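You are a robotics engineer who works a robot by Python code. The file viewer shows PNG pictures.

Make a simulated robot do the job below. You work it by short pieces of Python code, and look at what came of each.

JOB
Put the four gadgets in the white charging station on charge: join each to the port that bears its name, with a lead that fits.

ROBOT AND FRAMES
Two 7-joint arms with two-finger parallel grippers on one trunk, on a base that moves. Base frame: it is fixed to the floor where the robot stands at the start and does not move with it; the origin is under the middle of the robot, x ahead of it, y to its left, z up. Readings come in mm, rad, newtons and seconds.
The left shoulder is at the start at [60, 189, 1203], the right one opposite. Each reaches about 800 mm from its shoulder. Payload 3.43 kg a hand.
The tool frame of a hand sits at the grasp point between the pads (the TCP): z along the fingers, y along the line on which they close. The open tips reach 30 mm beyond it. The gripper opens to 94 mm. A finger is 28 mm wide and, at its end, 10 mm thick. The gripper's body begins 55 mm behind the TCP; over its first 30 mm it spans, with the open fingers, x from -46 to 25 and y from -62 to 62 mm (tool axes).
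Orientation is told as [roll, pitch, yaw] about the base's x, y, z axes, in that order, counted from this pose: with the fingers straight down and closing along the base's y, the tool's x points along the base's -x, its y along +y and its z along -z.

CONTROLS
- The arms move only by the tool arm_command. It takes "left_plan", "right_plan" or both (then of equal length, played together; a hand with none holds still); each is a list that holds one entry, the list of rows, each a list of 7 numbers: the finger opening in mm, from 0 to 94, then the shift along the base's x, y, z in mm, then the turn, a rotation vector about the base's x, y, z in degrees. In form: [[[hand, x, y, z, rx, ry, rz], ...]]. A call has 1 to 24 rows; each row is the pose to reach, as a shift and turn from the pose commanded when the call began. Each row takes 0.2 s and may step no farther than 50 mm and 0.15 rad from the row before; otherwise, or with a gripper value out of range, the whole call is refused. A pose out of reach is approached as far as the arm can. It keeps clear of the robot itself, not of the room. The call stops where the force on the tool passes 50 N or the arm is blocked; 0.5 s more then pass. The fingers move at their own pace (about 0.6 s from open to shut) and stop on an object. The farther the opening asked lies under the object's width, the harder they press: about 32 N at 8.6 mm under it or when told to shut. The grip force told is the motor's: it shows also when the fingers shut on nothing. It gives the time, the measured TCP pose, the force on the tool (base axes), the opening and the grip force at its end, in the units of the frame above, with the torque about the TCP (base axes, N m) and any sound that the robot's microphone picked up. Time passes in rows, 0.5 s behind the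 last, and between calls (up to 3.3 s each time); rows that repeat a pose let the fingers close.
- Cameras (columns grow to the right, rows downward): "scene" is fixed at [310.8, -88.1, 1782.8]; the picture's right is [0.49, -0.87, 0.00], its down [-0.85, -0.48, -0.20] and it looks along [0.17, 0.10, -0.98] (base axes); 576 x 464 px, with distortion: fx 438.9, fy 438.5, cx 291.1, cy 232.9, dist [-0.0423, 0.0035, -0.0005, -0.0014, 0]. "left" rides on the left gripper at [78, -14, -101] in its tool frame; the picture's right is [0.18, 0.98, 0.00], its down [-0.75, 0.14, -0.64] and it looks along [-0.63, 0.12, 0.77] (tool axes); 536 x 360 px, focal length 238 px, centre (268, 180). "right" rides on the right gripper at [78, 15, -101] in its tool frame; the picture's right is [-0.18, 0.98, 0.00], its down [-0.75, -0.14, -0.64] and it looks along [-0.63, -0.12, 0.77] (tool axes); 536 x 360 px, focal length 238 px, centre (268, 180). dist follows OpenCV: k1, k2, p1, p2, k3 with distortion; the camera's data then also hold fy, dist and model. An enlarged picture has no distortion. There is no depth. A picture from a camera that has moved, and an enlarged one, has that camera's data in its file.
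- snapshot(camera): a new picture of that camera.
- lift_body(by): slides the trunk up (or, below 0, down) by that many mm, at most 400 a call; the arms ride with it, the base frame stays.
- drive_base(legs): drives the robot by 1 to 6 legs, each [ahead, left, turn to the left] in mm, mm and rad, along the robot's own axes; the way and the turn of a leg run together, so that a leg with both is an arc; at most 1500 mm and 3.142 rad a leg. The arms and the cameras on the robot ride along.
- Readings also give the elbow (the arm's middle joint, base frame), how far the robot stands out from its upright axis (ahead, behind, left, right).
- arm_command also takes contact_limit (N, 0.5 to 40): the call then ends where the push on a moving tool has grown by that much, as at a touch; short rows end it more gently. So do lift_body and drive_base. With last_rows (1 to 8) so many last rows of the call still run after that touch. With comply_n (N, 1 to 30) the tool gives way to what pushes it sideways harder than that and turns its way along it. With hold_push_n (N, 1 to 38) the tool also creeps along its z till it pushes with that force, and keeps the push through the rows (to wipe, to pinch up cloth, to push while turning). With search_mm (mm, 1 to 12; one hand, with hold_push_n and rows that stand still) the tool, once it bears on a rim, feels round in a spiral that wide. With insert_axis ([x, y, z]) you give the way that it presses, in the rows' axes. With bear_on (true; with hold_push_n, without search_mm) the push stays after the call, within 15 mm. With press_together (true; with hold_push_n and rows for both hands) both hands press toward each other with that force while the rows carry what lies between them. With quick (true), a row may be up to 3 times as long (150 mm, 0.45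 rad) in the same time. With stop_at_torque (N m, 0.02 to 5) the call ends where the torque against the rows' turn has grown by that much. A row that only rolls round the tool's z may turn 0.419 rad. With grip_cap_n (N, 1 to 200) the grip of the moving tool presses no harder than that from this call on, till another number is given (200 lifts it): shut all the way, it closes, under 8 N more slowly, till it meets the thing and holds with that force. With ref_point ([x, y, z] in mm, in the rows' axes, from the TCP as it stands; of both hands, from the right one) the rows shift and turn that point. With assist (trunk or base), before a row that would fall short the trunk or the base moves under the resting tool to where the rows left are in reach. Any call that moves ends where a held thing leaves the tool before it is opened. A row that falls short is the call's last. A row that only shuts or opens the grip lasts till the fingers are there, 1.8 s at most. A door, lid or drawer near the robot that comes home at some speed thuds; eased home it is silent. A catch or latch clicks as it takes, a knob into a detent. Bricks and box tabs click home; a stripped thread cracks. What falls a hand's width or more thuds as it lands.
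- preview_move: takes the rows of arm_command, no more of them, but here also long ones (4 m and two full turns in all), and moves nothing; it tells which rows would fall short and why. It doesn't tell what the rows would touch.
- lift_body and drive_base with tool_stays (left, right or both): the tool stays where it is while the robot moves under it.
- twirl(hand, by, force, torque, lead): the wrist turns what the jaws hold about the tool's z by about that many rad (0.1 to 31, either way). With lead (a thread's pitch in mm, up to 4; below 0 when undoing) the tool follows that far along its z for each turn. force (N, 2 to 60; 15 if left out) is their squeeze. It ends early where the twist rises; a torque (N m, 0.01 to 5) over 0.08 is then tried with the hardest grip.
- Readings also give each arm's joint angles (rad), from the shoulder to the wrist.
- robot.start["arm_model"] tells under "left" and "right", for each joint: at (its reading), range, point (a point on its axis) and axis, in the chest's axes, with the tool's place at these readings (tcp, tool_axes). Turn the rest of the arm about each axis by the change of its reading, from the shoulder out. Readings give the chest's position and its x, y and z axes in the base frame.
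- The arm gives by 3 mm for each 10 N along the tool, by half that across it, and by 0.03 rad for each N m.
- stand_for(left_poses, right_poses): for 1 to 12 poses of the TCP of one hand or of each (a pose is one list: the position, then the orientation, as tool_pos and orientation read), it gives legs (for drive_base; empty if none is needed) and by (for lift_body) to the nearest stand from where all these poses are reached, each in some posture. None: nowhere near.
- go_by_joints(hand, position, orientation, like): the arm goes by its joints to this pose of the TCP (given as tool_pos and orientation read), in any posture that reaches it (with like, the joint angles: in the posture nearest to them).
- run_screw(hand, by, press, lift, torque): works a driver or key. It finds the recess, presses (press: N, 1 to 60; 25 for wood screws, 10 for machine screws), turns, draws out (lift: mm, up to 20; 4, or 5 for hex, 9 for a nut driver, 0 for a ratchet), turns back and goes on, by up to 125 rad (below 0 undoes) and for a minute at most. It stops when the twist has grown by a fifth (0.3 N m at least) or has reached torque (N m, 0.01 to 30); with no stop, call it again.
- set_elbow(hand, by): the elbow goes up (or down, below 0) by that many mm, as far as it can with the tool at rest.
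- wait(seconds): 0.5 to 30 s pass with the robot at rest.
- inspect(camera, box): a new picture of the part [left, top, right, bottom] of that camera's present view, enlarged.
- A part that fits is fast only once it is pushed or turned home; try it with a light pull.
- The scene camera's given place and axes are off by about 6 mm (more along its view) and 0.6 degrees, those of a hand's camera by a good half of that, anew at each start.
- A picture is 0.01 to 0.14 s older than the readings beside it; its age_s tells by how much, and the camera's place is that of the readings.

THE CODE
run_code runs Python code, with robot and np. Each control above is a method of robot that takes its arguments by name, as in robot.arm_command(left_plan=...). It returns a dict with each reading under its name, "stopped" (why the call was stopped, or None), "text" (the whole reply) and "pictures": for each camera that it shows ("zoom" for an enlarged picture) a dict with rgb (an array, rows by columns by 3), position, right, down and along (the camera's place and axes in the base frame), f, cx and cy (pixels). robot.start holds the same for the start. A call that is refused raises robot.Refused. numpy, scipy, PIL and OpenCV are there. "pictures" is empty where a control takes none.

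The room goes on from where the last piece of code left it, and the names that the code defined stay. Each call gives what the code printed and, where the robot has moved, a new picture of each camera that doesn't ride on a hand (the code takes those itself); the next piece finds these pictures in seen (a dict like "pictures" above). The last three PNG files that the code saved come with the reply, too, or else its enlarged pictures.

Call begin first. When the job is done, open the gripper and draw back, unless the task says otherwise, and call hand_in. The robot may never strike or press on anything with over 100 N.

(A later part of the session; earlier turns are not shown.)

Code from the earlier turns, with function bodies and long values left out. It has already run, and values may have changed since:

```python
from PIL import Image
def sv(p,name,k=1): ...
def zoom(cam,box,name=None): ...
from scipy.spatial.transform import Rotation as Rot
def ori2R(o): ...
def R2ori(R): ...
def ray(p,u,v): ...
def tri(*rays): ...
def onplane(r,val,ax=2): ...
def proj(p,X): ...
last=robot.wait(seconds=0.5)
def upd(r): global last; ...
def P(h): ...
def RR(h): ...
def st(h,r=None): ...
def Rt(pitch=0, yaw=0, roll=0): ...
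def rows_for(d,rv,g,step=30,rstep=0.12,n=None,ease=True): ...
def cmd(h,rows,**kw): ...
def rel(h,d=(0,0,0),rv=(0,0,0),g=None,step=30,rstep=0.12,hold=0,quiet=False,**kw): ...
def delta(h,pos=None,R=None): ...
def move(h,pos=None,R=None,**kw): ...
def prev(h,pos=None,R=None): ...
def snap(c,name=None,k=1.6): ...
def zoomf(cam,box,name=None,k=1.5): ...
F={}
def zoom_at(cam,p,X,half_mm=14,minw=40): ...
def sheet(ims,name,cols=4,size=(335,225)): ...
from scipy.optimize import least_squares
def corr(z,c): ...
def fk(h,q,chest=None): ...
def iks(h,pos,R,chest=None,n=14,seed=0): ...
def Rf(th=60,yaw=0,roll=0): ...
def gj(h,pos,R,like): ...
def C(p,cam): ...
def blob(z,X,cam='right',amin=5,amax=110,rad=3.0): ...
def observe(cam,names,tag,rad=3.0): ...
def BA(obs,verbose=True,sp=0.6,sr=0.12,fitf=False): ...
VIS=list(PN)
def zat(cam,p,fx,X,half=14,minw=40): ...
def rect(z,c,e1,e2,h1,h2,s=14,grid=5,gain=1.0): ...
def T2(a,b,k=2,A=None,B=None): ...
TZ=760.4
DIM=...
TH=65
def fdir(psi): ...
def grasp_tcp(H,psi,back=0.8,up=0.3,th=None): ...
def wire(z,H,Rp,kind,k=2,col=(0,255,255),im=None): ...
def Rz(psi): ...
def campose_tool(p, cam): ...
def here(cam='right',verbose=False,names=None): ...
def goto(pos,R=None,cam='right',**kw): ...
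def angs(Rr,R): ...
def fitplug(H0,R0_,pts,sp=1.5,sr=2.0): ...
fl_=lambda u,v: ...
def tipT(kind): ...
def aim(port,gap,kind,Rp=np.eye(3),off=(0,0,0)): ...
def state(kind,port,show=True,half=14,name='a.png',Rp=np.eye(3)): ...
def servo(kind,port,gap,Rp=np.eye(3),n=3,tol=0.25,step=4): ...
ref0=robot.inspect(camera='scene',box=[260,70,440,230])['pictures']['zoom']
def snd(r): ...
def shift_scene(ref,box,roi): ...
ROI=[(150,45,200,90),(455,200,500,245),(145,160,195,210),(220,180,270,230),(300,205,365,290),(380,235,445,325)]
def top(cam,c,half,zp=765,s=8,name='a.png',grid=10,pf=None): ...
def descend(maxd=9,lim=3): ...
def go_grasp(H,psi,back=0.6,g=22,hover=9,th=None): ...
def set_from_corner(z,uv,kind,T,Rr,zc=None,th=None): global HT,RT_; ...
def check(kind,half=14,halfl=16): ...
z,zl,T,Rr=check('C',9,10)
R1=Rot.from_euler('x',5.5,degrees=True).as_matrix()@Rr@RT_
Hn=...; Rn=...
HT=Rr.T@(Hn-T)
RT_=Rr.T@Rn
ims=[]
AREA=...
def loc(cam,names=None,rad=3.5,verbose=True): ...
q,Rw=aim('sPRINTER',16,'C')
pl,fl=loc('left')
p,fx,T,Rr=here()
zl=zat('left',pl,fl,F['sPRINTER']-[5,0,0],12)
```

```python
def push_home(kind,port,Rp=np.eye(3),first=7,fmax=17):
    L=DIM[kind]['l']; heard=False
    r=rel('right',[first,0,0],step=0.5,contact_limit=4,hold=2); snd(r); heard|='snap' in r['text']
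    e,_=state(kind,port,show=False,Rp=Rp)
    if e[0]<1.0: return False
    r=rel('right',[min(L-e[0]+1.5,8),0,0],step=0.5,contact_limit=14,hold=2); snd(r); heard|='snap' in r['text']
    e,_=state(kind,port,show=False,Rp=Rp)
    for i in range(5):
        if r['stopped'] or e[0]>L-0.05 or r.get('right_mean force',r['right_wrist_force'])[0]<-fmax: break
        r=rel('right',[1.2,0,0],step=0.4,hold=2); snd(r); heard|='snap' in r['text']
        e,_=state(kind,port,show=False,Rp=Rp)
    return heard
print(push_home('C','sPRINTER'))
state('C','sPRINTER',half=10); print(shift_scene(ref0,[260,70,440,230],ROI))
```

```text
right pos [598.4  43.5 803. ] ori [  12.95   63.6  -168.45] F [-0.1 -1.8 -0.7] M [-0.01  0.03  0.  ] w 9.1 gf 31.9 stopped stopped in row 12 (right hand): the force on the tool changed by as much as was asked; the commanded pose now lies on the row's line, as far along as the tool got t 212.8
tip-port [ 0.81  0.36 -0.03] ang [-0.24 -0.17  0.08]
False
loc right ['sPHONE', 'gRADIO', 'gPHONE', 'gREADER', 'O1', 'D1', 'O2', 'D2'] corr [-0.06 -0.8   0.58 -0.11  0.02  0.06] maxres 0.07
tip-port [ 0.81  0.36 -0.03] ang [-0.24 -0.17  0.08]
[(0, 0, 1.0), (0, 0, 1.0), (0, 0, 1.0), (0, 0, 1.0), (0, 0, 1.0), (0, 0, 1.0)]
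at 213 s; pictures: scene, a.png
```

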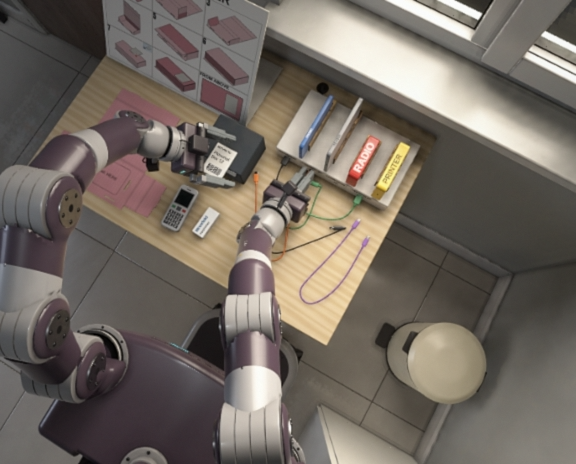

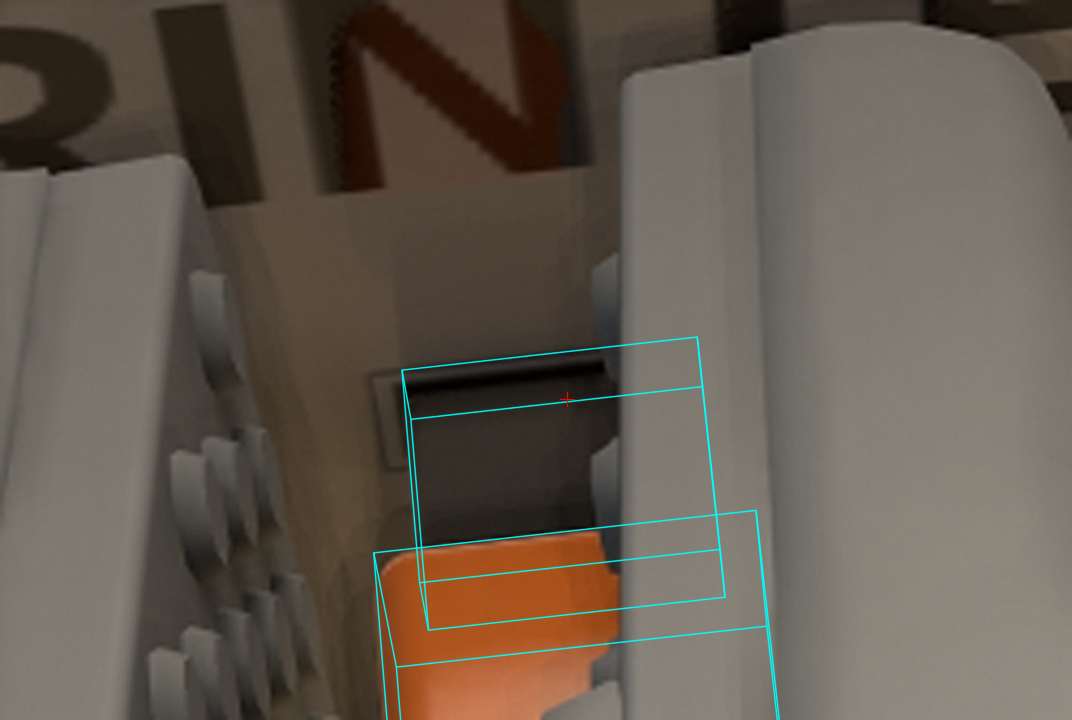

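```python
r=rel('right',[0,-0.5,0],hold=1)
e,_=state('C','sPRINTER',show=False)
r=rel('right',[6,0,0],step=0.4,contact_limit=8,hold=2); snd(r)
state('C','sPRINTER',half=10);
```

```text
right pos [598.4  43.4 803.1] ori [  12.83   63.54 -168.34] F [-1.5  0.4 -0.2] M [ 0.03  0.04 -0.01] w 9.1 gf 32.2 stopped None t 213.3
tip-port [ 0.8   0.36 -0.02] ang [-0.19 -0.08  0.23]
right pos [599.3  41.9 801.6] ori [  12.95   63.54 -168.34] F [0.4 1.  0.6] M [0.02 0.01 0.03] w 9.2 gf 32.4 stopped stopped in row 15 (right hand): the force on the tool changed by as much as was asked; the commanded pose now lies on the row's line, as far along as the tool got t 216.8
loc right ['sPHONE', 'gRADIO', 'gPHONE', 'gREADER', 'O1', 'D1', 'O2', 'D2'] corr [ 0.18 -0.54 -0.73  0.02  0.01  0.04] maxres 0.06
tip-port [ 2.37 -0.15 -1.5 ] ang [-0.24 -0.15  0.12]
at 217 s; pictures: scene, a.png
```

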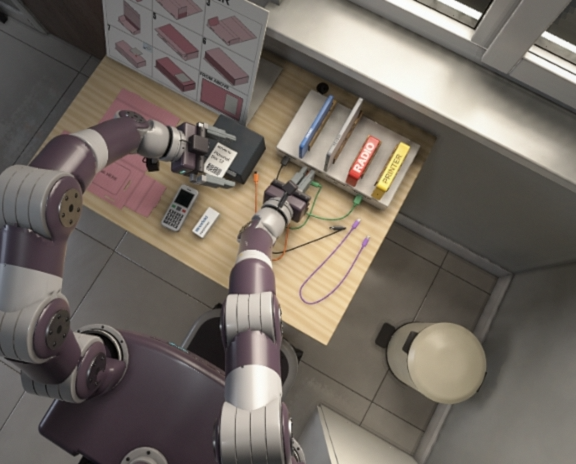

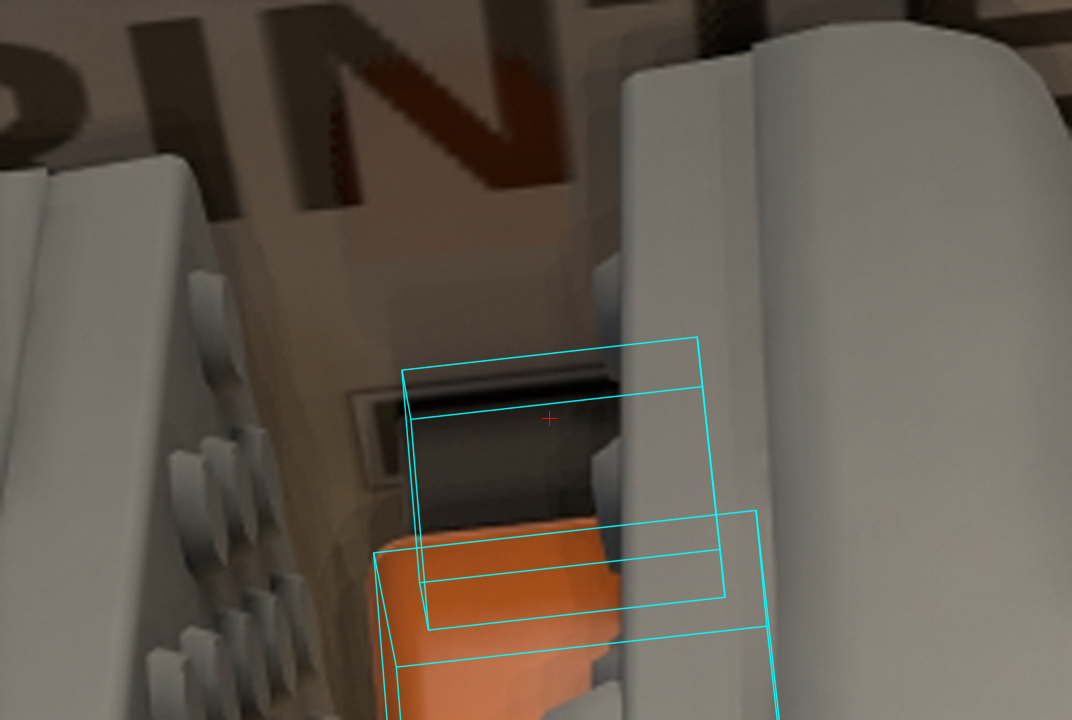

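```python
r=rel('right',[0.3,0,1.3],hold=2)
e,_=state('C','sPRINTER',half=10)
pl,fl=loc('left'); p,fx,T,Rr=here(); zl=zat('left',pl,fl,F['sPRINTER']-[5,0,0],12); Image.fromarray(wire(zl,T+Rr@HT,Rr@RT_,'C')[::-1,::-1]).save('b.png')
```

```text
right pos [598.9  41.8 803.8] ori [  12.78   63.37 -168.39] F [-1.02  1.2  -2.81] M [0.06 0.13 0.07] w 9.1 gf 31.8 stopped None t 217.5
loc right ['sPHONE', 'gRADIO', 'gPHONE', 'gREADER', 'O1', 'D1', 'O2', 'D2'] corr [-1.51 -0.79 -0.23  0.09  0.04  0.05] maxres 0.06
tip-port [ 2.29 -0.05 -0.43] ang [-0.18  0.12  0.27]
loc left ['gPRINTER', 'gRADIO', 'gPHONE', 'gREADER', 'O1'] corr [ 0.48 -1.27  0.8   0.07  0.02 -0.07] maxres 0.09
at 218 s; pictures: scene, a.png, b.png
```

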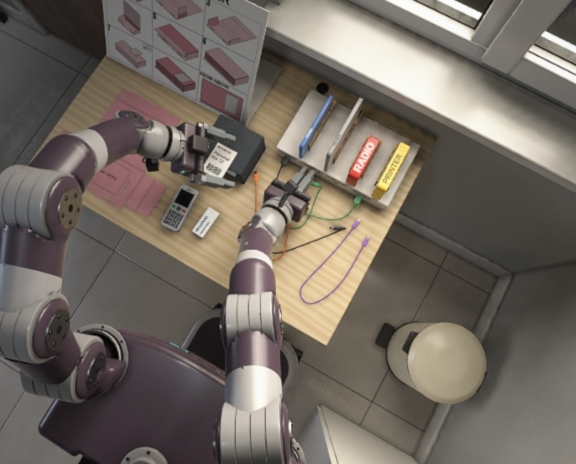

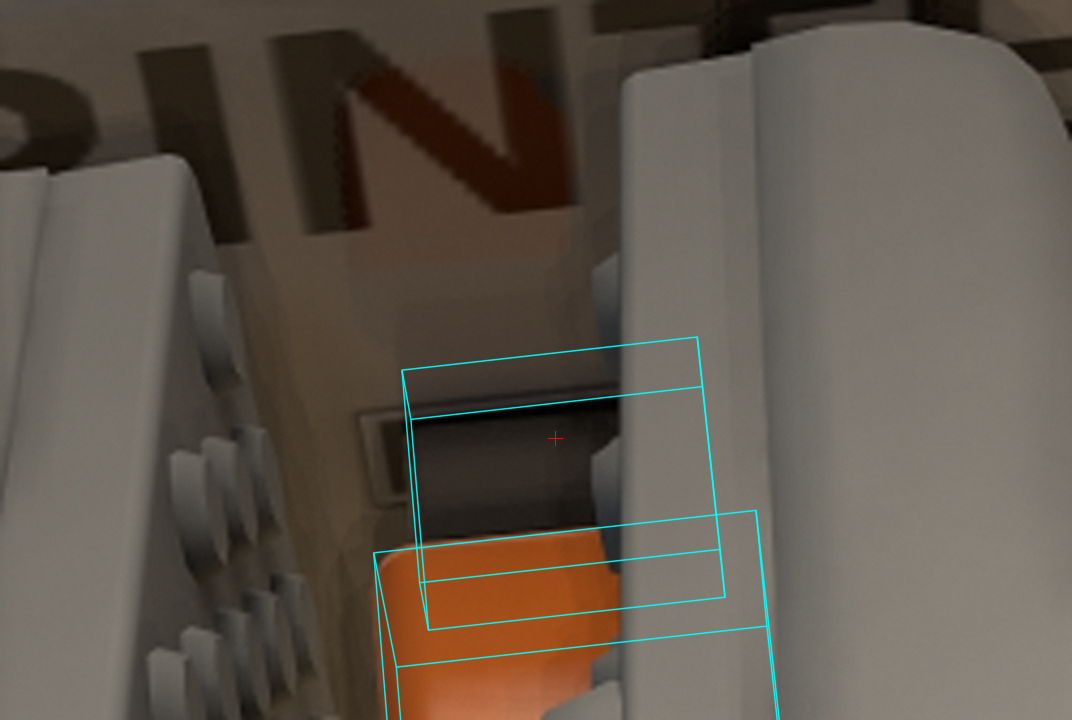

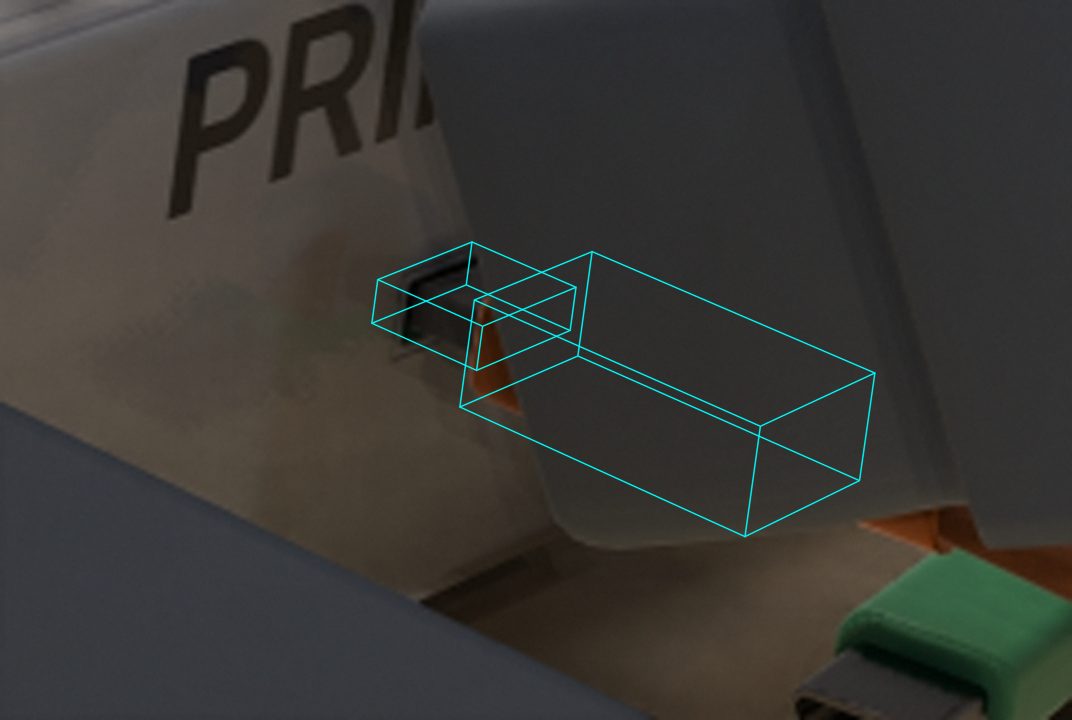

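```python
def steps(kind,port,n=8,d=1.4,fmax=18,Rp=np.eye(3),lat=0.12):
    L=DIM[kind]['l']; heard=False; f=np.array(last.get('right_mean force',last['right_wrist_force']))
    for i in range(n):
        dl=np.clip(f[1:]*lat,-0.4,0.4)
        r=rel('right',[d,dl[0],dl[1]],step=0.5,hold=2,quiet=True); heard|='snap' in r['text']; snd(r)
        f=np.array(r.get('right_mean force',r['right_wrist_force'])); print('F',f,end=' ')
        e,_=state(kind,port,show=False,Rp=Rp)
        if r['stopped'] or e[0]>L+0.1 or f[0]<-fmax: break
    return heard
print(steps('C','sPRINTER'))
state('C','sPRINTER',half=10);
```

```text
F [-4.03  1.16 -2.26] tip-port [ 2.3  -0.04 -0.26] ang [-0.22  0.2   0.21]
F [-9.43  0.64  1.69] tip-port [ 2.29 -0.01 -0.27] ang [-0.26  0.26  0.12]
F [-10.64  -0.28   0.43] tip-port [ 2.65  0.05 -0.27] ang [-0.29  0.45  0.03]
F [-13.19  -0.35  -0.01] tip-port [ 3.26  0.03 -0.29] ang [-0.27  0.58  0.1 ]
F [-14.82   1.23   0.16] tip-port [ 3.57 -0.04 -0.29] ang [-0.25  0.64  0.22]
['heard: snap']
F [-11.88   0.22  -0.47] tip-port [ 6.24 -0.18 -0.34] ang [-0.27  0.55  0.09]
F [-12.02   0.25  -1.  ] tip-port [ 7.12 -0.17 -0.36] ang [-0.29  0.54  0.07]
True
loc right ['sPHONE', 'gRADIO', 'gPHONE', 'gREADER', 'O1', 'D1', 'O2', 'D2'] corr [-0.92 -1.23  0.36  0.04  0.02  0.04] maxres 0.05
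tip-port [ 7.12 -0.17 -0.36] ang [-0.28  0.54  0.07]
at 225 s; pictures: scene, a.png
```

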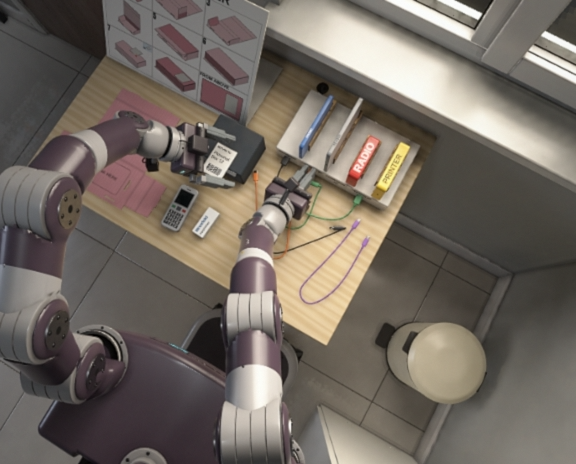

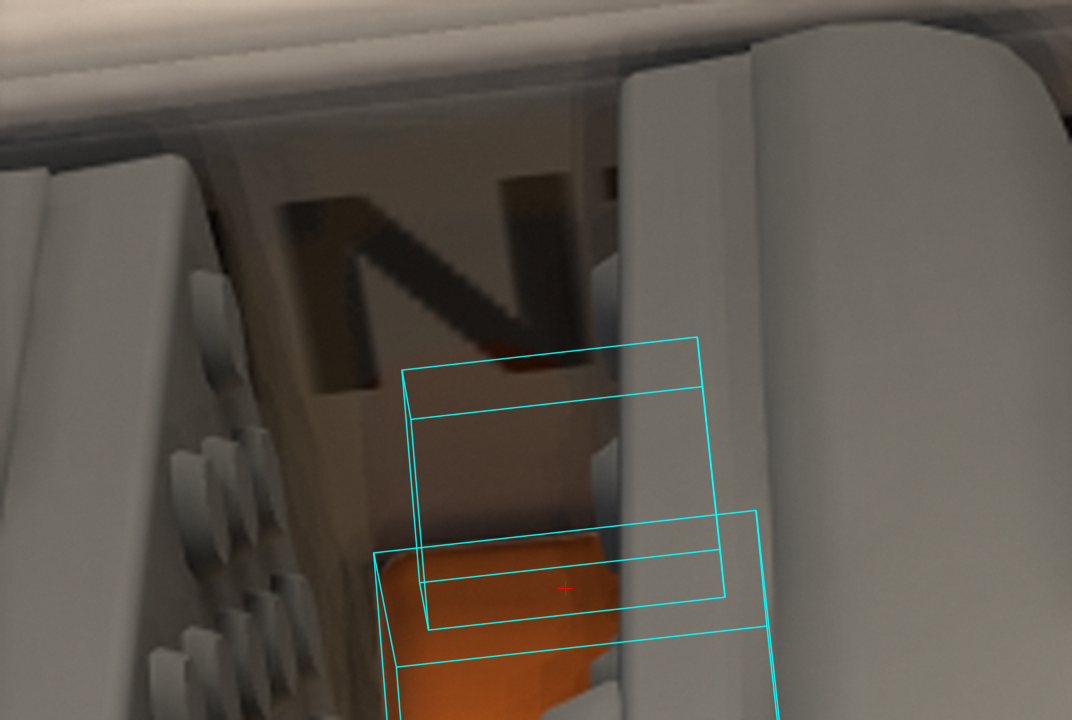

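```python
r=rel('right',[1.2,0,0],step=0.4,hold=2); snd(r); state('C','sPRINTER',show=False)
r=rel('right',[-5,0,0],step=1,hold=2); snd(r)
r=rel('right',g=22,hold=3); snd(r)
rel('right',[-12,0,14],step=5)
rel('right',[-25,0,30],step=12,g=50)
p,fx,T,Rr=here(verbose=True)
z=zat('right',p,fx,F['sPRINTER']-[10,0,0],18); Image.fromarray(wire(z,F['sPRINTER'],np.eye(3),'C')).save('a.png')
move('right',[530,-105,860],Rf(58,-8),g=94); print(last['right_joint angles'])
snap('right','b.png')
zt,_=top('right',[570,-115],45,s=8,name='c.png')
```

```text
right pos [606.   42.4 802.3] ori [  12.55   62.91 -169.14] F [-14.95  -1.    -0.02] M [-0.02  0.36 -0.01] w 9.1 gf 32.0 stopped None t 226.3
tip-port [ 7.61 -0.21 -0.38] ang [-0.25  0.59 -0.17]
right pos [605.9  42.2 802.1] ori [  12.32   63.14 -169.02] F [-3.76  0.6  -2.47] M [0.04 0.21 0.01] w 9.1 gf 31.7 stopped None t 227.8
right pos [605.7  42.2 802.1] ori [  12.32   63.03 -168.97] F [-0.43 -0.09 -0.14] M [-0.02  0.   -0.03] w 22.1 gf 0.1 stopped None t 229.4
right pos [593.3  42.9 818.2] ori [  12.26   63.48 -169.25] F [-0.7 -0.2  0. ] M [-0.03 -0.03  0.  ] w 22.1 gf 0.0 stopped None t 230.6
right pos [568.7  42.3 846.5] ori [  12.2    63.43 -169.08] F [ 0.8  0.6 -0.3] M [-0.02  0.01  0.  ] w 50.0 gf 0.1 stopped None t 231.9
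loc right ['sPHONE', 'gPRINTER', 'gRADIO', 'gPHONE', 'gREADER', 'D1', 'O2', 'D2'] corr [-0.09 -0.61  0.11  0.04  0.    0.1 ] maxres 0.11
right pos [ 530.7 -105.6  861.1] ori [ -0.11  57.98 171.77] F [ 0.1  0.4 -0.2] M [ 0.03 -0.01  0.03] w 93.9 gf 0.1 stopped None t 233.6
[-0.347, 0.063, 1.365, 1.292, -2.436, 0.661, -0.316]
at 234 s; pictures: scene, a.png, b.png, c.png
```

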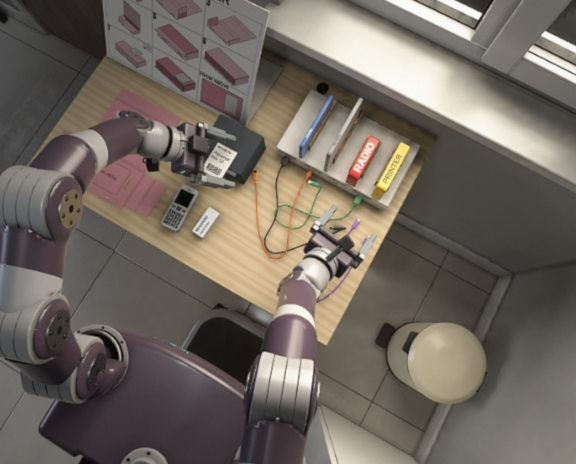

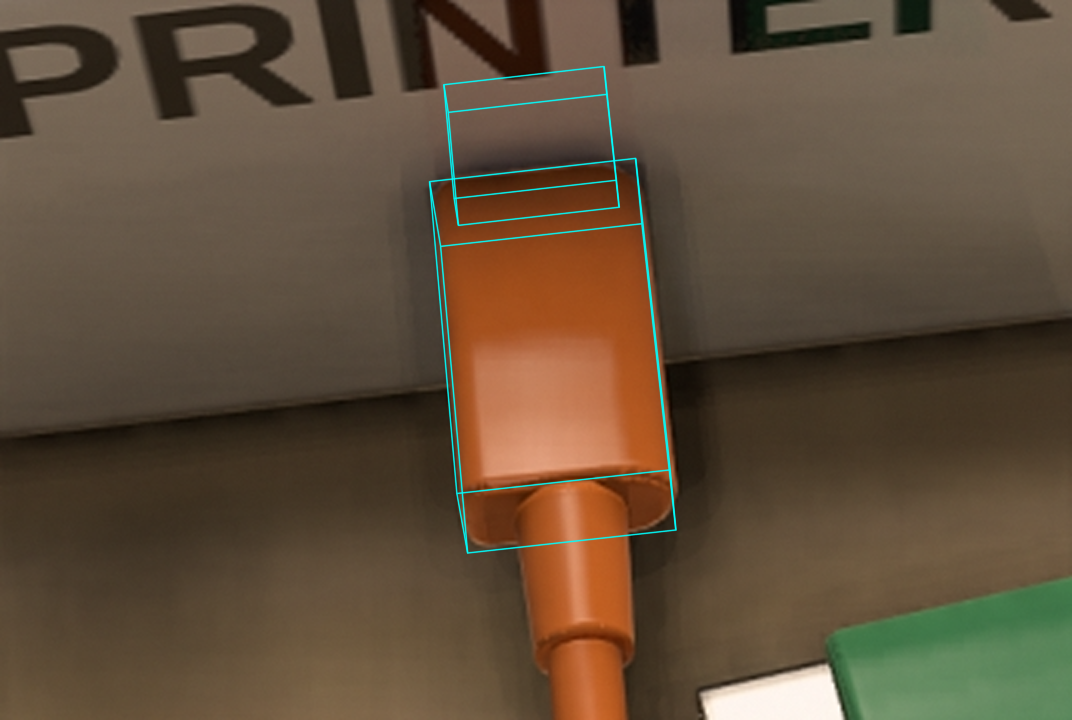

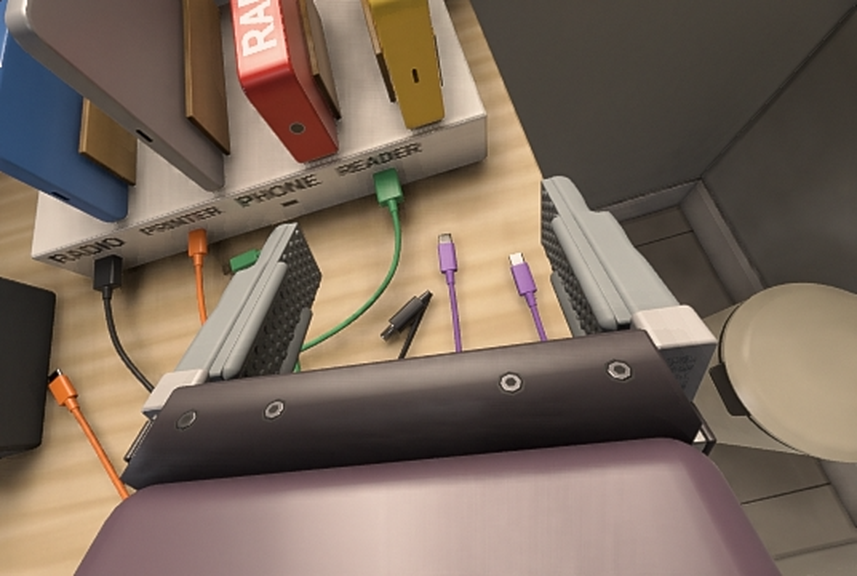

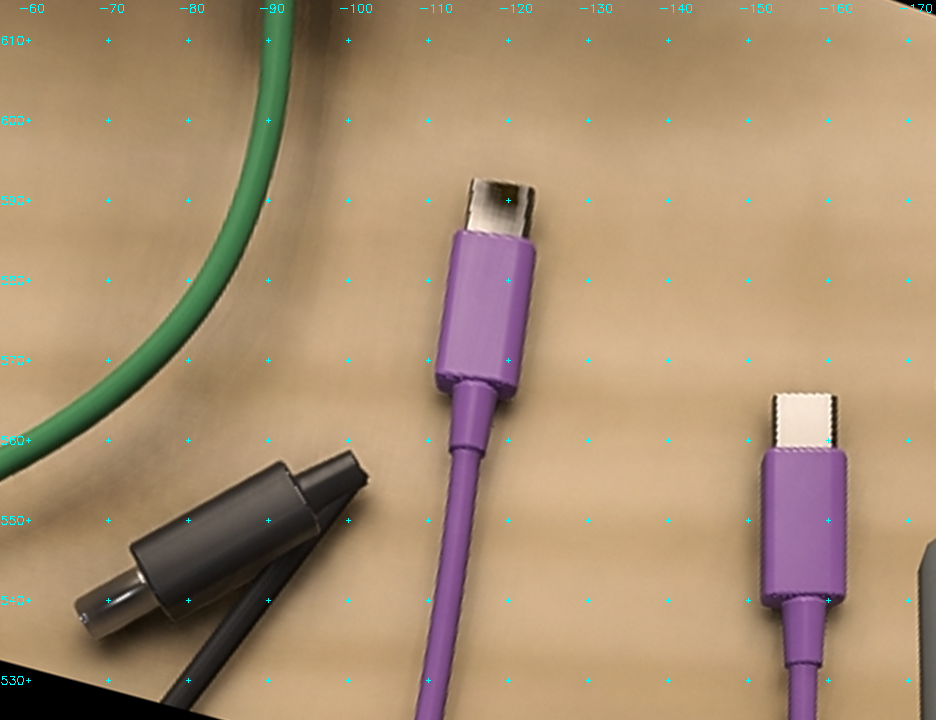

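```python
H=np.array([585.3,-118.3,TZ+2.9]); psi=-7.5
q=go_grasp(H,psi,back=0.3,g=18,hover=8)
p,fx,T,Rr=here(); d=q-T; rel('right',[d[0],d[1],-3],step=1.5)
descend(8)
p,fx,T,Rr=here(verbose=True); print(T-q)
z=zat('right',p,fx,H-[5,0,0],18); Image.fromarray(wire(z,H,Rz(psi),'C')).save('a.png')
```

```text
right pos [ 551.6 -113.1  810.4] ori [  0.57  65.26 172.92] F [-0.3  0.5  0.9] M [ 0.   -0.04 -0.01] w 17.8 gf 0.0 stopped None t 234.6
hover err [-0.15  0.45  8.37] [ 0.11 -0.1  -0.09] [-0.318, 0.389, 1.438, 1.0, -2.594, 0.86, -0.175]
right pos [ 550.9 -111.3  791.5] ori [ -0.29  64.97 172.12] F [ 0.7 -0.5  0. ] M [ 0.02  0.01 -0.02] w 17.8 gf 0.1 stopped None t 236.2
right pos [ 552.4 -112.1  785.3] ori [ -0.29  65.03 172.12] F [ 0.  -0.3 -0.5] M [0.03 0.01 0.02] w 17.8 gf 0.0 stopped stopped in row 15 (right hand): the force on the tool changed by as much as was asked; the commanded pose now lies on the row's line, as far along as the tool got t 239.7
outlier O2 0.25
loc right ['sPHONE', 'gRADIO', 'D2'] corr [ 0.65 -0.76  1.16 -0.05  0.05  0.01] maxres 0.09
[ 0.47  0.26 -0.31]
at 240 s; pictures: scene, a.png
```

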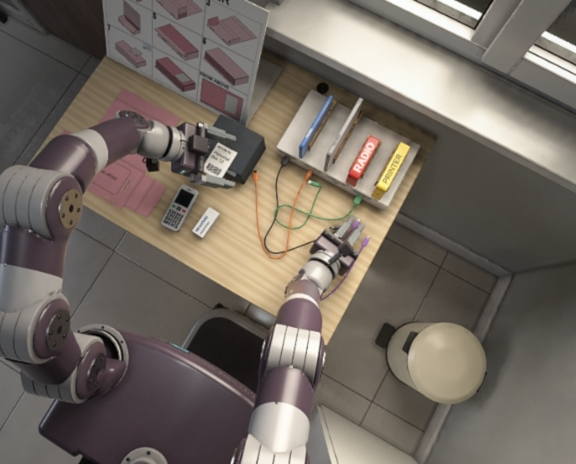

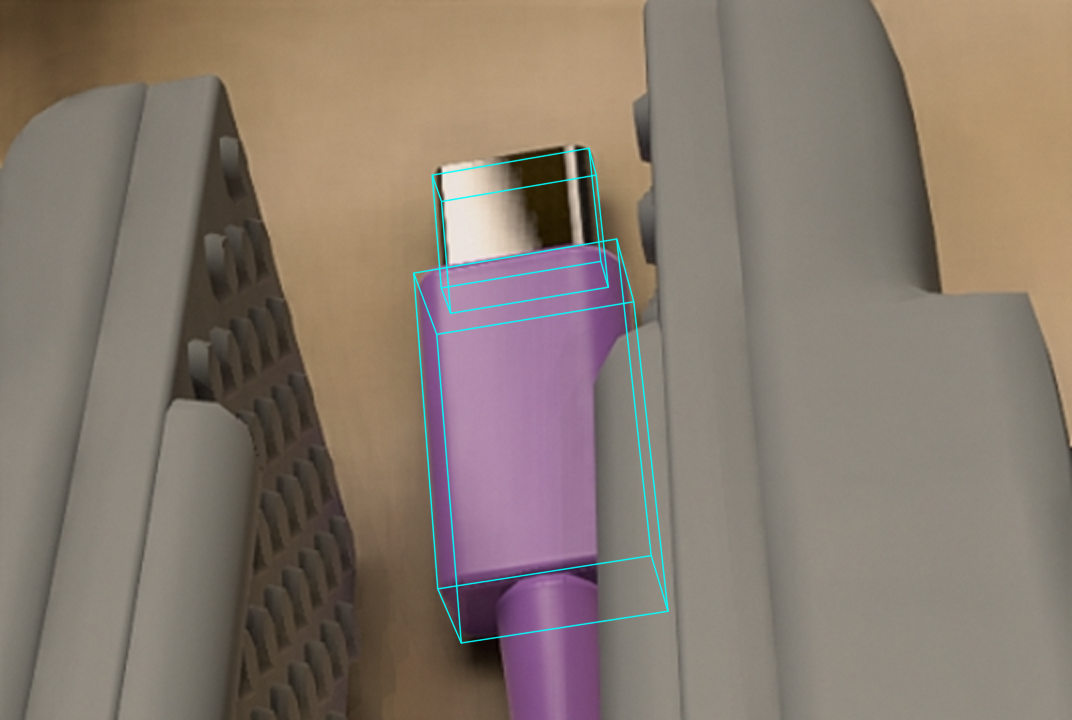

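```python
def shut(seq=(14,11,8,5,0,0,0)):
    r=cmd('right',[[g,0,0,0,0,0,0] for g in seq]); st('right'); return r
shut()
p,fx,T,Rr=here(verbose=True); print(T-q)
z=zat('right',p,fx,H,10); Image.fromarray(wire(z,H,Rz(psi),'C')).save('c.png')
Hn=np.array(H)+[0.3,0,0]; HT=Rr.T@(Hn-T); HT[1]=0.3; RT_=Rr.T@Rz(psi); print(HT)
rel('right',[-2,-2,12],step=3)
rel('right',[-5,0,26],step=6)
rel('right',[15,85,0],[0,0,np.radians(7.5)],step=8)
z,zl,T,Rr=check('C',9,10)
```

```text
right pos [ 552.3 -112.   785.7] ori [  0.11  64.8  172.35] F [ 0.08 -0.03 -0.16] M [-0.03  0.01  0.  ] w 9.5 gf 32.1 stopped None t 241.5
outlier O2 0.26
loc right ['sPHONE', 'gRADIO', 'D2'] corr [-0.23 -0.6  -0.28  0.02  0.11  0.03] maxres 0.08
[0.22 0.36 0.22]
[-6.44  0.3  40.14]
right pos [ 549.7 -114.8  797.3] ori [  0.11  64.69 172.35] F [-0.6 -0.2 -0.7] M [0.   0.02 0.  ] w 9.5 gf 31.7 stopped None t 242.9
right pos [ 545.  -114.7  823.3] ori [  0.23  64.8  172.46] F [ 0.5  0.3 -1. ] M [ 0.02  0.01 -0.03] w 9.5 gf 31.9 stopped None t 244.4
right pos [558.5 -29.6 822.7] ori [  -0.11   64.74 -179.91] F [ 0.4 -0.7  0.3] M [ 0.   -0.02 -0.01] w 9.5 gf 32.0 stopped None t 246.9
loc right ['sPHONE', 'gPRINTER', 'gRADIO', 'gPHONE', 'gREADER', 'O1', 'D1', 'O2', 'D2'] corr [ 0.6  -0.44 -0.4   0.06  0.03  0.04] maxres 0.12
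outlier O2 0.33
outlier D2 0.23
loc left ['sPHONE', 'gPRINTER', 'gRADIO', 'gPHONE', 'gREADER', 'O1'] corr [ 0.6  -1.38  0.48  0.05 -0.04 -0.08] maxres 0.09
at 247 s; pictures: scene, c.png, a.png, b.png
```

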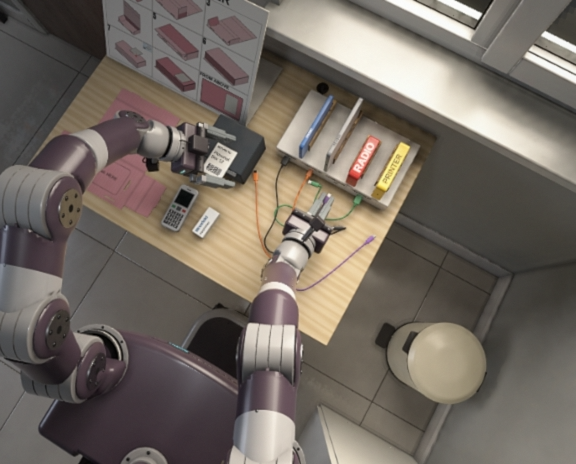

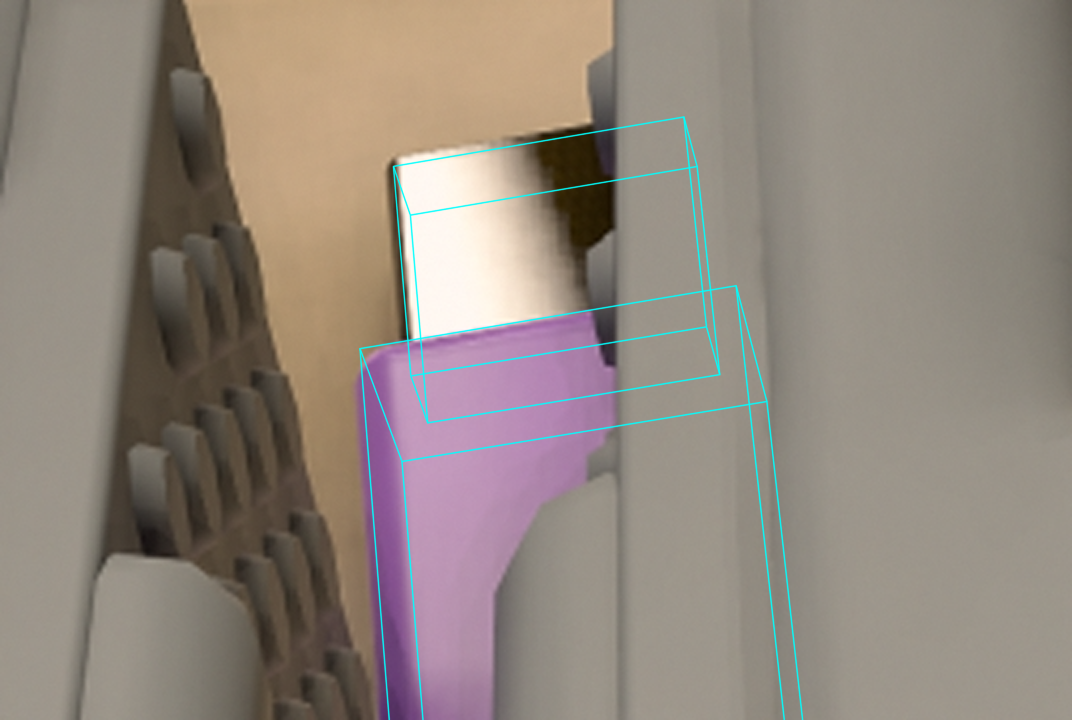

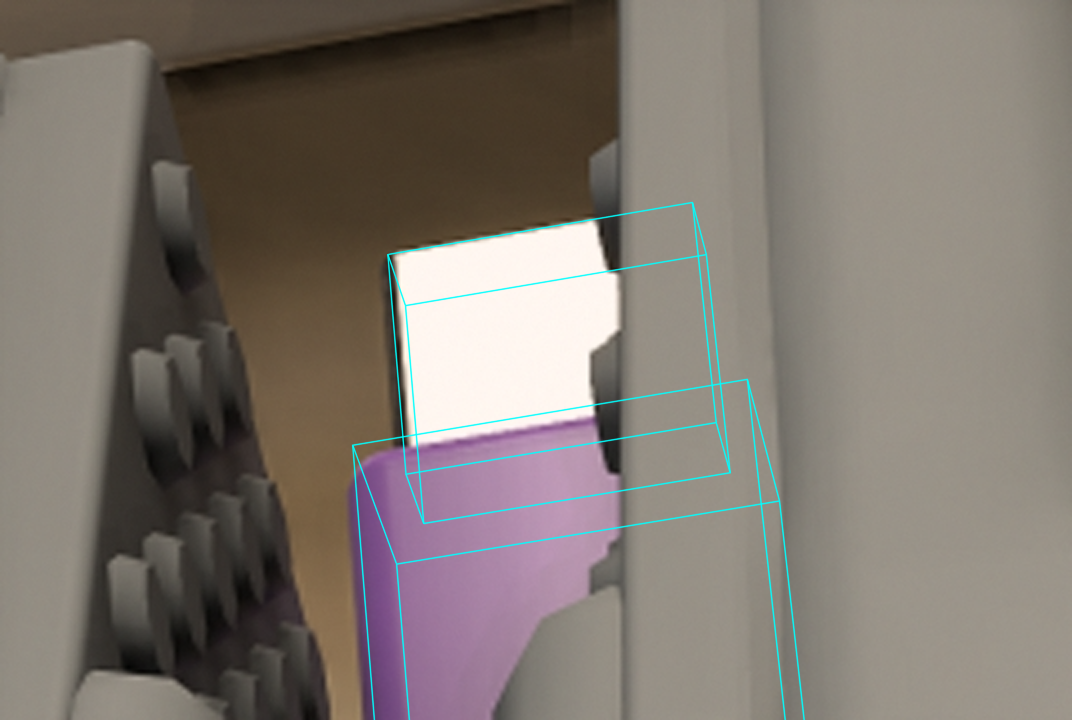

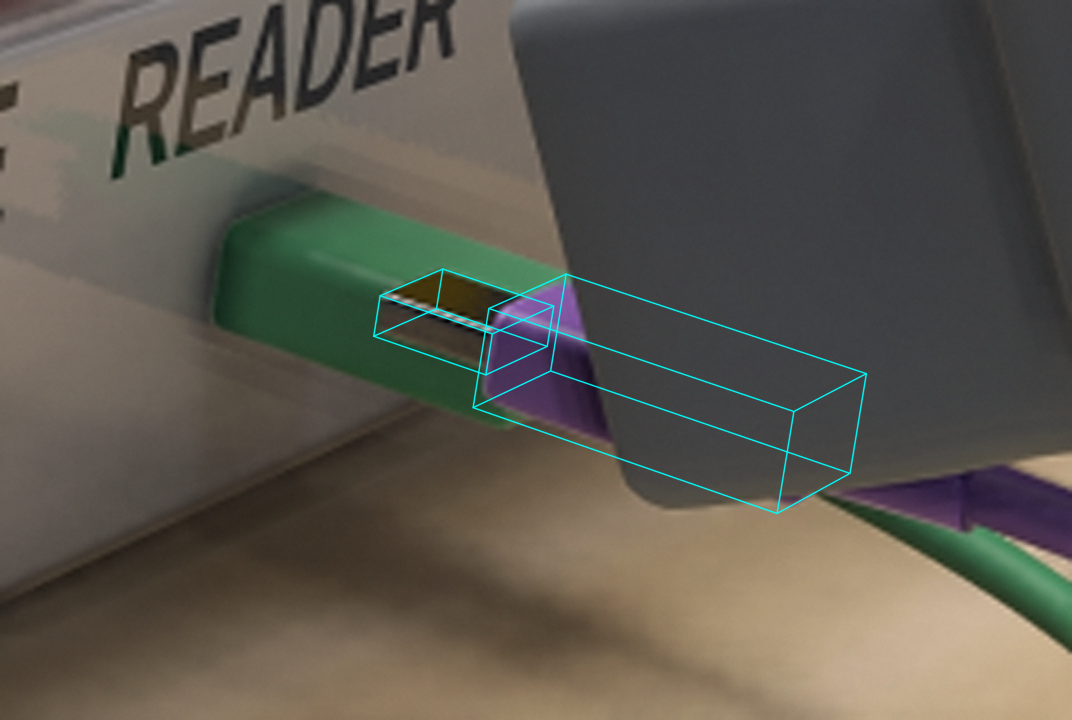

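```python
HT[1]=0.2
q,Rw=aim('sPHONE',16,'C')
move('right',q+[0,0,3],Rw,step=6); print(last['right_joint angles'])
servo('C','sPHONE',10,n=1)
VIS.remove('sPHONE')
servo('C','sPHONE',2.5,tol=0.25,n=4)
state('C','sPHONE',half=10)
zoomf('scene',[300,180,400,280],'b.png',1.5);
```

```text
right pos [582.3 -26.4 805.3] ori [  0.11  64.74 179.85] F [-0.4 -0.4  0.3] M [ 0.   -0.02 -0.03] w 9.5 gf 31.8 stopped None t 248.4
[-0.45, 0.515, 1.283, 0.901, -2.519, 0.747, -0.279]
tip-port [-14.55  -1.04   3.61] ang [ 0.11  0.06 -0.03]
tip-port [-10.14  -0.57   0.4 ] ang [ 0.14  0.02 -0.04]
tip-port [-2.15  0.08 -0.16] ang [ 0.12  0.03 -0.07]
loc right ['gRADIO', 'gPHONE', 'gREADER', 'O1', 'D1', 'O2', 'D2'] corr [-1.45 -2.01 -0.82  0.04  0.07 -0.01] maxres 0.13
tip-port [-2.15  0.08 -0.16] ang [ 0.12  0.03 -0.06]
at 250 s; pictures: scene, a.png, b.png
```

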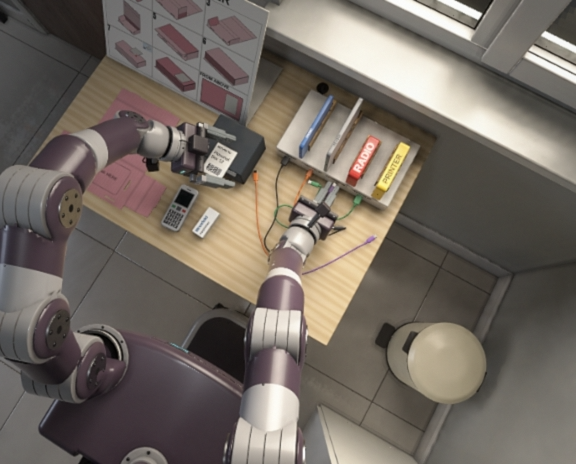

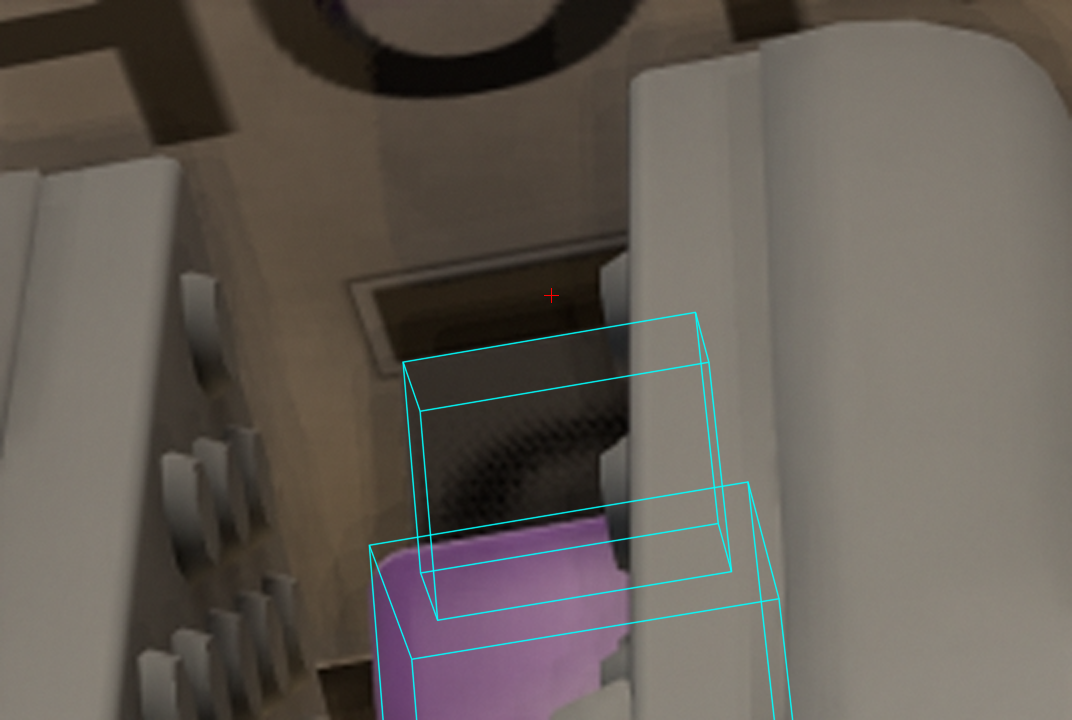

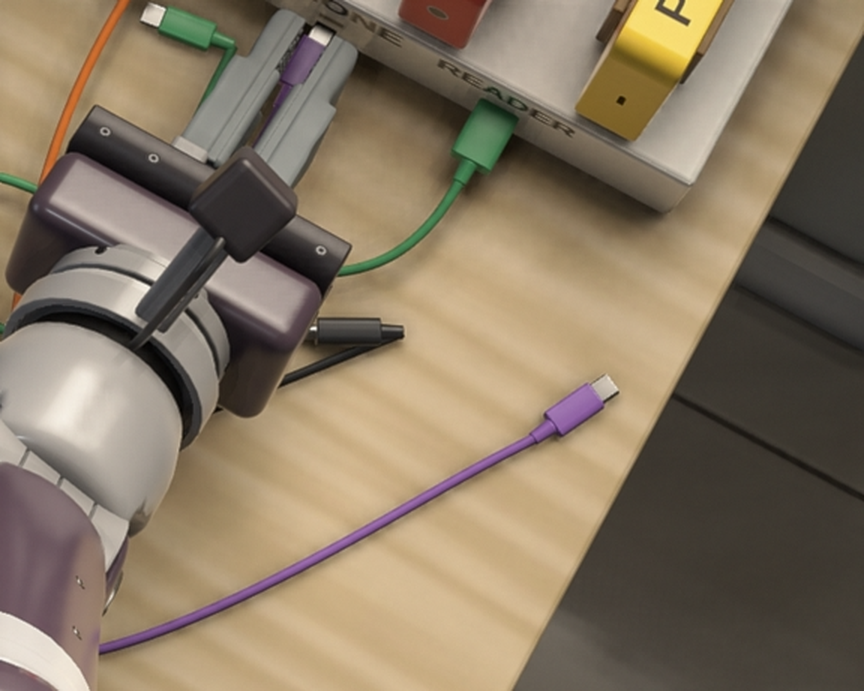

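```python
r=rel('right',[3.5,0,0],step=0.5,hold=2); state('C','sPHONE',show=False)
print(steps('C','sPHONE',n=11))
state('C','sPHONE',half=10); print(shift_scene(ref0,[260,70,440,230],ROI))
```

```text
right pos [597.8 -24.9 802.1] ori [  0.06  64.63 179.79] F [-2.79  0.31 -0.2 ] M [-0.01  0.07  0.  ] w 9.5 gf 32.0 stopped None t 251.8
tip-port [0.36 0.1  0.03] ang [ 0.15  0.16 -0.01]
F [-3.44 -0.19  0.92] tip-port [1.2  0.11 0.02] ang [ 0.13  0.18 -0.07]
F [-5.56 -0.91  1.14] tip-port [1.26 0.12 0.01] ang [ 0.12  0.22 -0.09]
F [-8.38  0.94  1.85] tip-port [ 1.73  0.11 -0.02] ang [ 0.12  0.32 -0.  ]
F [-8.98  0.1   1.07] tip-port [ 2.45  0.17 -0.32] ang [-0.18  0.18 -0.03]
F [-11.54   0.38   1.76] tip-port [ 3.08  0.15 -0.36] ang [-0.19  0.24  0.02]
F [-13.56  -0.06   1.69] tip-port [ 3.51  0.19 -0.52] ang [-0.23  0.38 -0.03]
F [-14.72   1.08   1.78] tip-port [ 3.82  0.2  -0.77] ang [-0.21  0.44  0.1 ]
['heard: snap']
F [-12.03  -0.53   0.79] tip-port [ 6.97  0.15 -0.73] ang [-0.23  0.31 -0.07]
F [-14.89  -1.     1.27] tip-port [ 7.46  0.16 -0.79] ang [-0.25  0.46 -0.04]
True
outlier O2 0.34
loc right ['gPRINTER', 'gRADIO', 'gPHONE', 'gREADER', 'O1', 'D1', 'D2'] corr [-0.05 -1.34 -0.2   0.02  0.04 -0.01] maxres 0.1
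tip-port [ 7.46  0.16 -0.79] ang [-0.25  0.46 -0.04]
[(0, 0, 1.0), (0, 0, 1.0), (0, 0, 1.0), (0, 0, 1.0), (0, 0, 1.0), (0, 0, 1.0)]
at 262 s; pictures: scene, a.png
```

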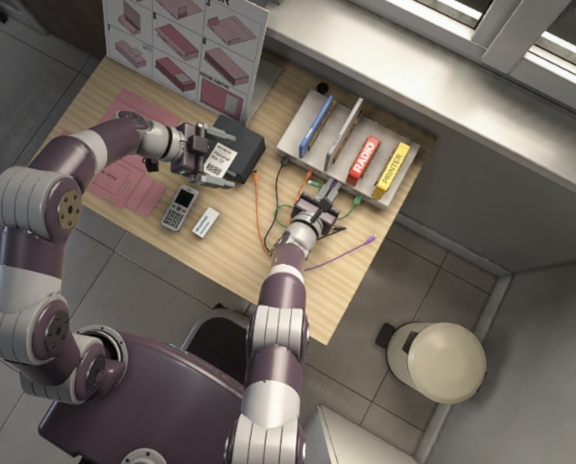

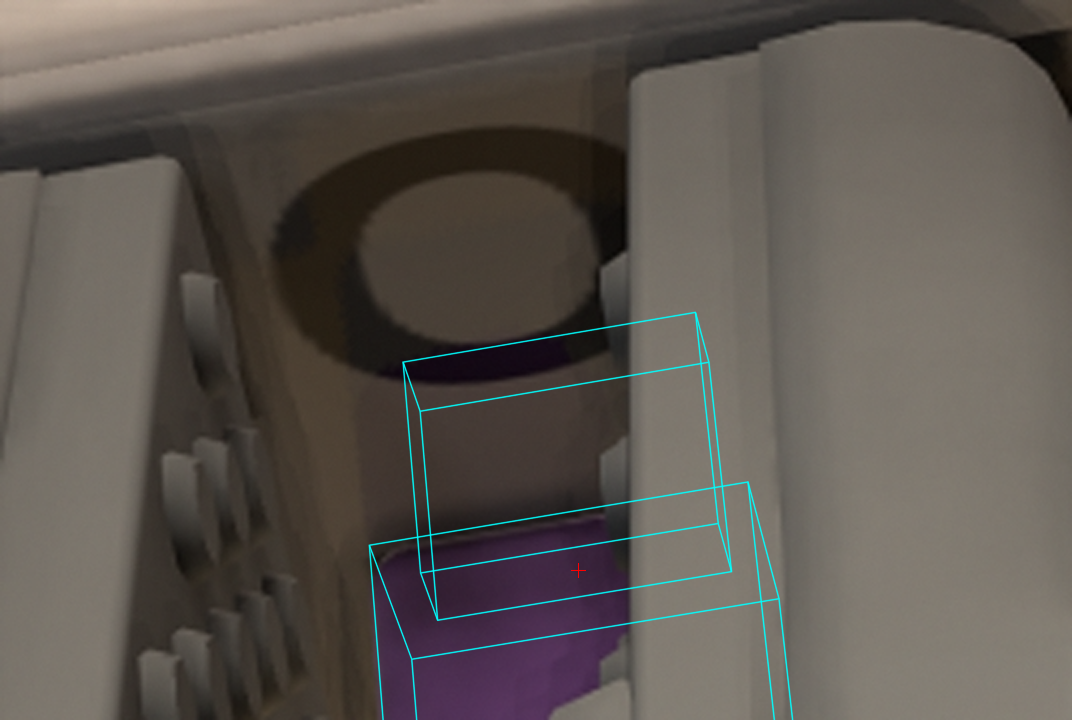

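```python
r=rel('right',[-5,0,0],step=1,hold=2); snd(r)
r=rel('right',g=22,hold=3); snd(r)
rel('right',[-12,0,14],step=5)
rel('right',[-25,0,30],step=12,g=50)
p,fx,T,Rr=here(verbose=True)
z=zat('right',p,fx,F['sPHONE']-[10,0,0],18); Image.fromarray(wire(z,F['sPHONE'],np.eye(3),'C')).save('a.png')
move('right',[560,-60,960],Rf(50,-10),g=94)
pb=snap('right','c.png')
move('right',[520,-280,930],Rf(TH,-35))
zoomf('scene',[220,150,400,320],'b.png',1.8);
```

```text
right pos [604.9 -25.2 801.1] ori [   0.74   64.4  -179.56] F [-2.37  1.19 -3.18] M [0.05 0.2  0.03] w 9.5 gf 32.4 stopped None t 263.2
right pos [604.9 -24.9 801.1] ori [   0.97   64.4  -179.22] F [-0.06 -0.16 -0.16] M [ 0.   -0.02 -0.01] w 22.4 gf 0.1 stopped None t 264.8
right pos [593.  -25.1 815. ] ori [   0.4    64.74 -179.79] F [-0.5  0.9 -0.3] M [-0.02  0.   -0.01] w 22.4 gf 0.2 stopped None t 266.1
right pos [567.6 -26.  847.4] ori [   0.57   64.57 -179.62] F [ 0.   0.3 -0.3] M [-0.01 -0.01  0.01] w 50.3 gf 0.1 stopped None t 267.3
loc right ['gPRINTER', 'gRADIO', 'gPHONE', 'gREADER', 'O1', 'D1', 'O2', 'D2'] corr [ 0.16 -0.55  0.55  0.08  0.05 -0.01] maxres 0.1
right pos [560.1 -58.2 959.2] ori [  0.11  50.36 170.05] F [0.  0.3 0. ] M [ 0.02 -0.04 -0.01] w 93.8 gf 0.0 stopped None t 268.5
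right pos [ 520.6 -282.5  931.5] ori [ -0.69  64.97 144.33] F [ 0.4 -0.1 -0.3] M [-0.02  0.01  0.02] w 93.8 gf 0.0 stopped None t 270.7
at 271 s; pictures: scene, a.png, c.png, b.png
```

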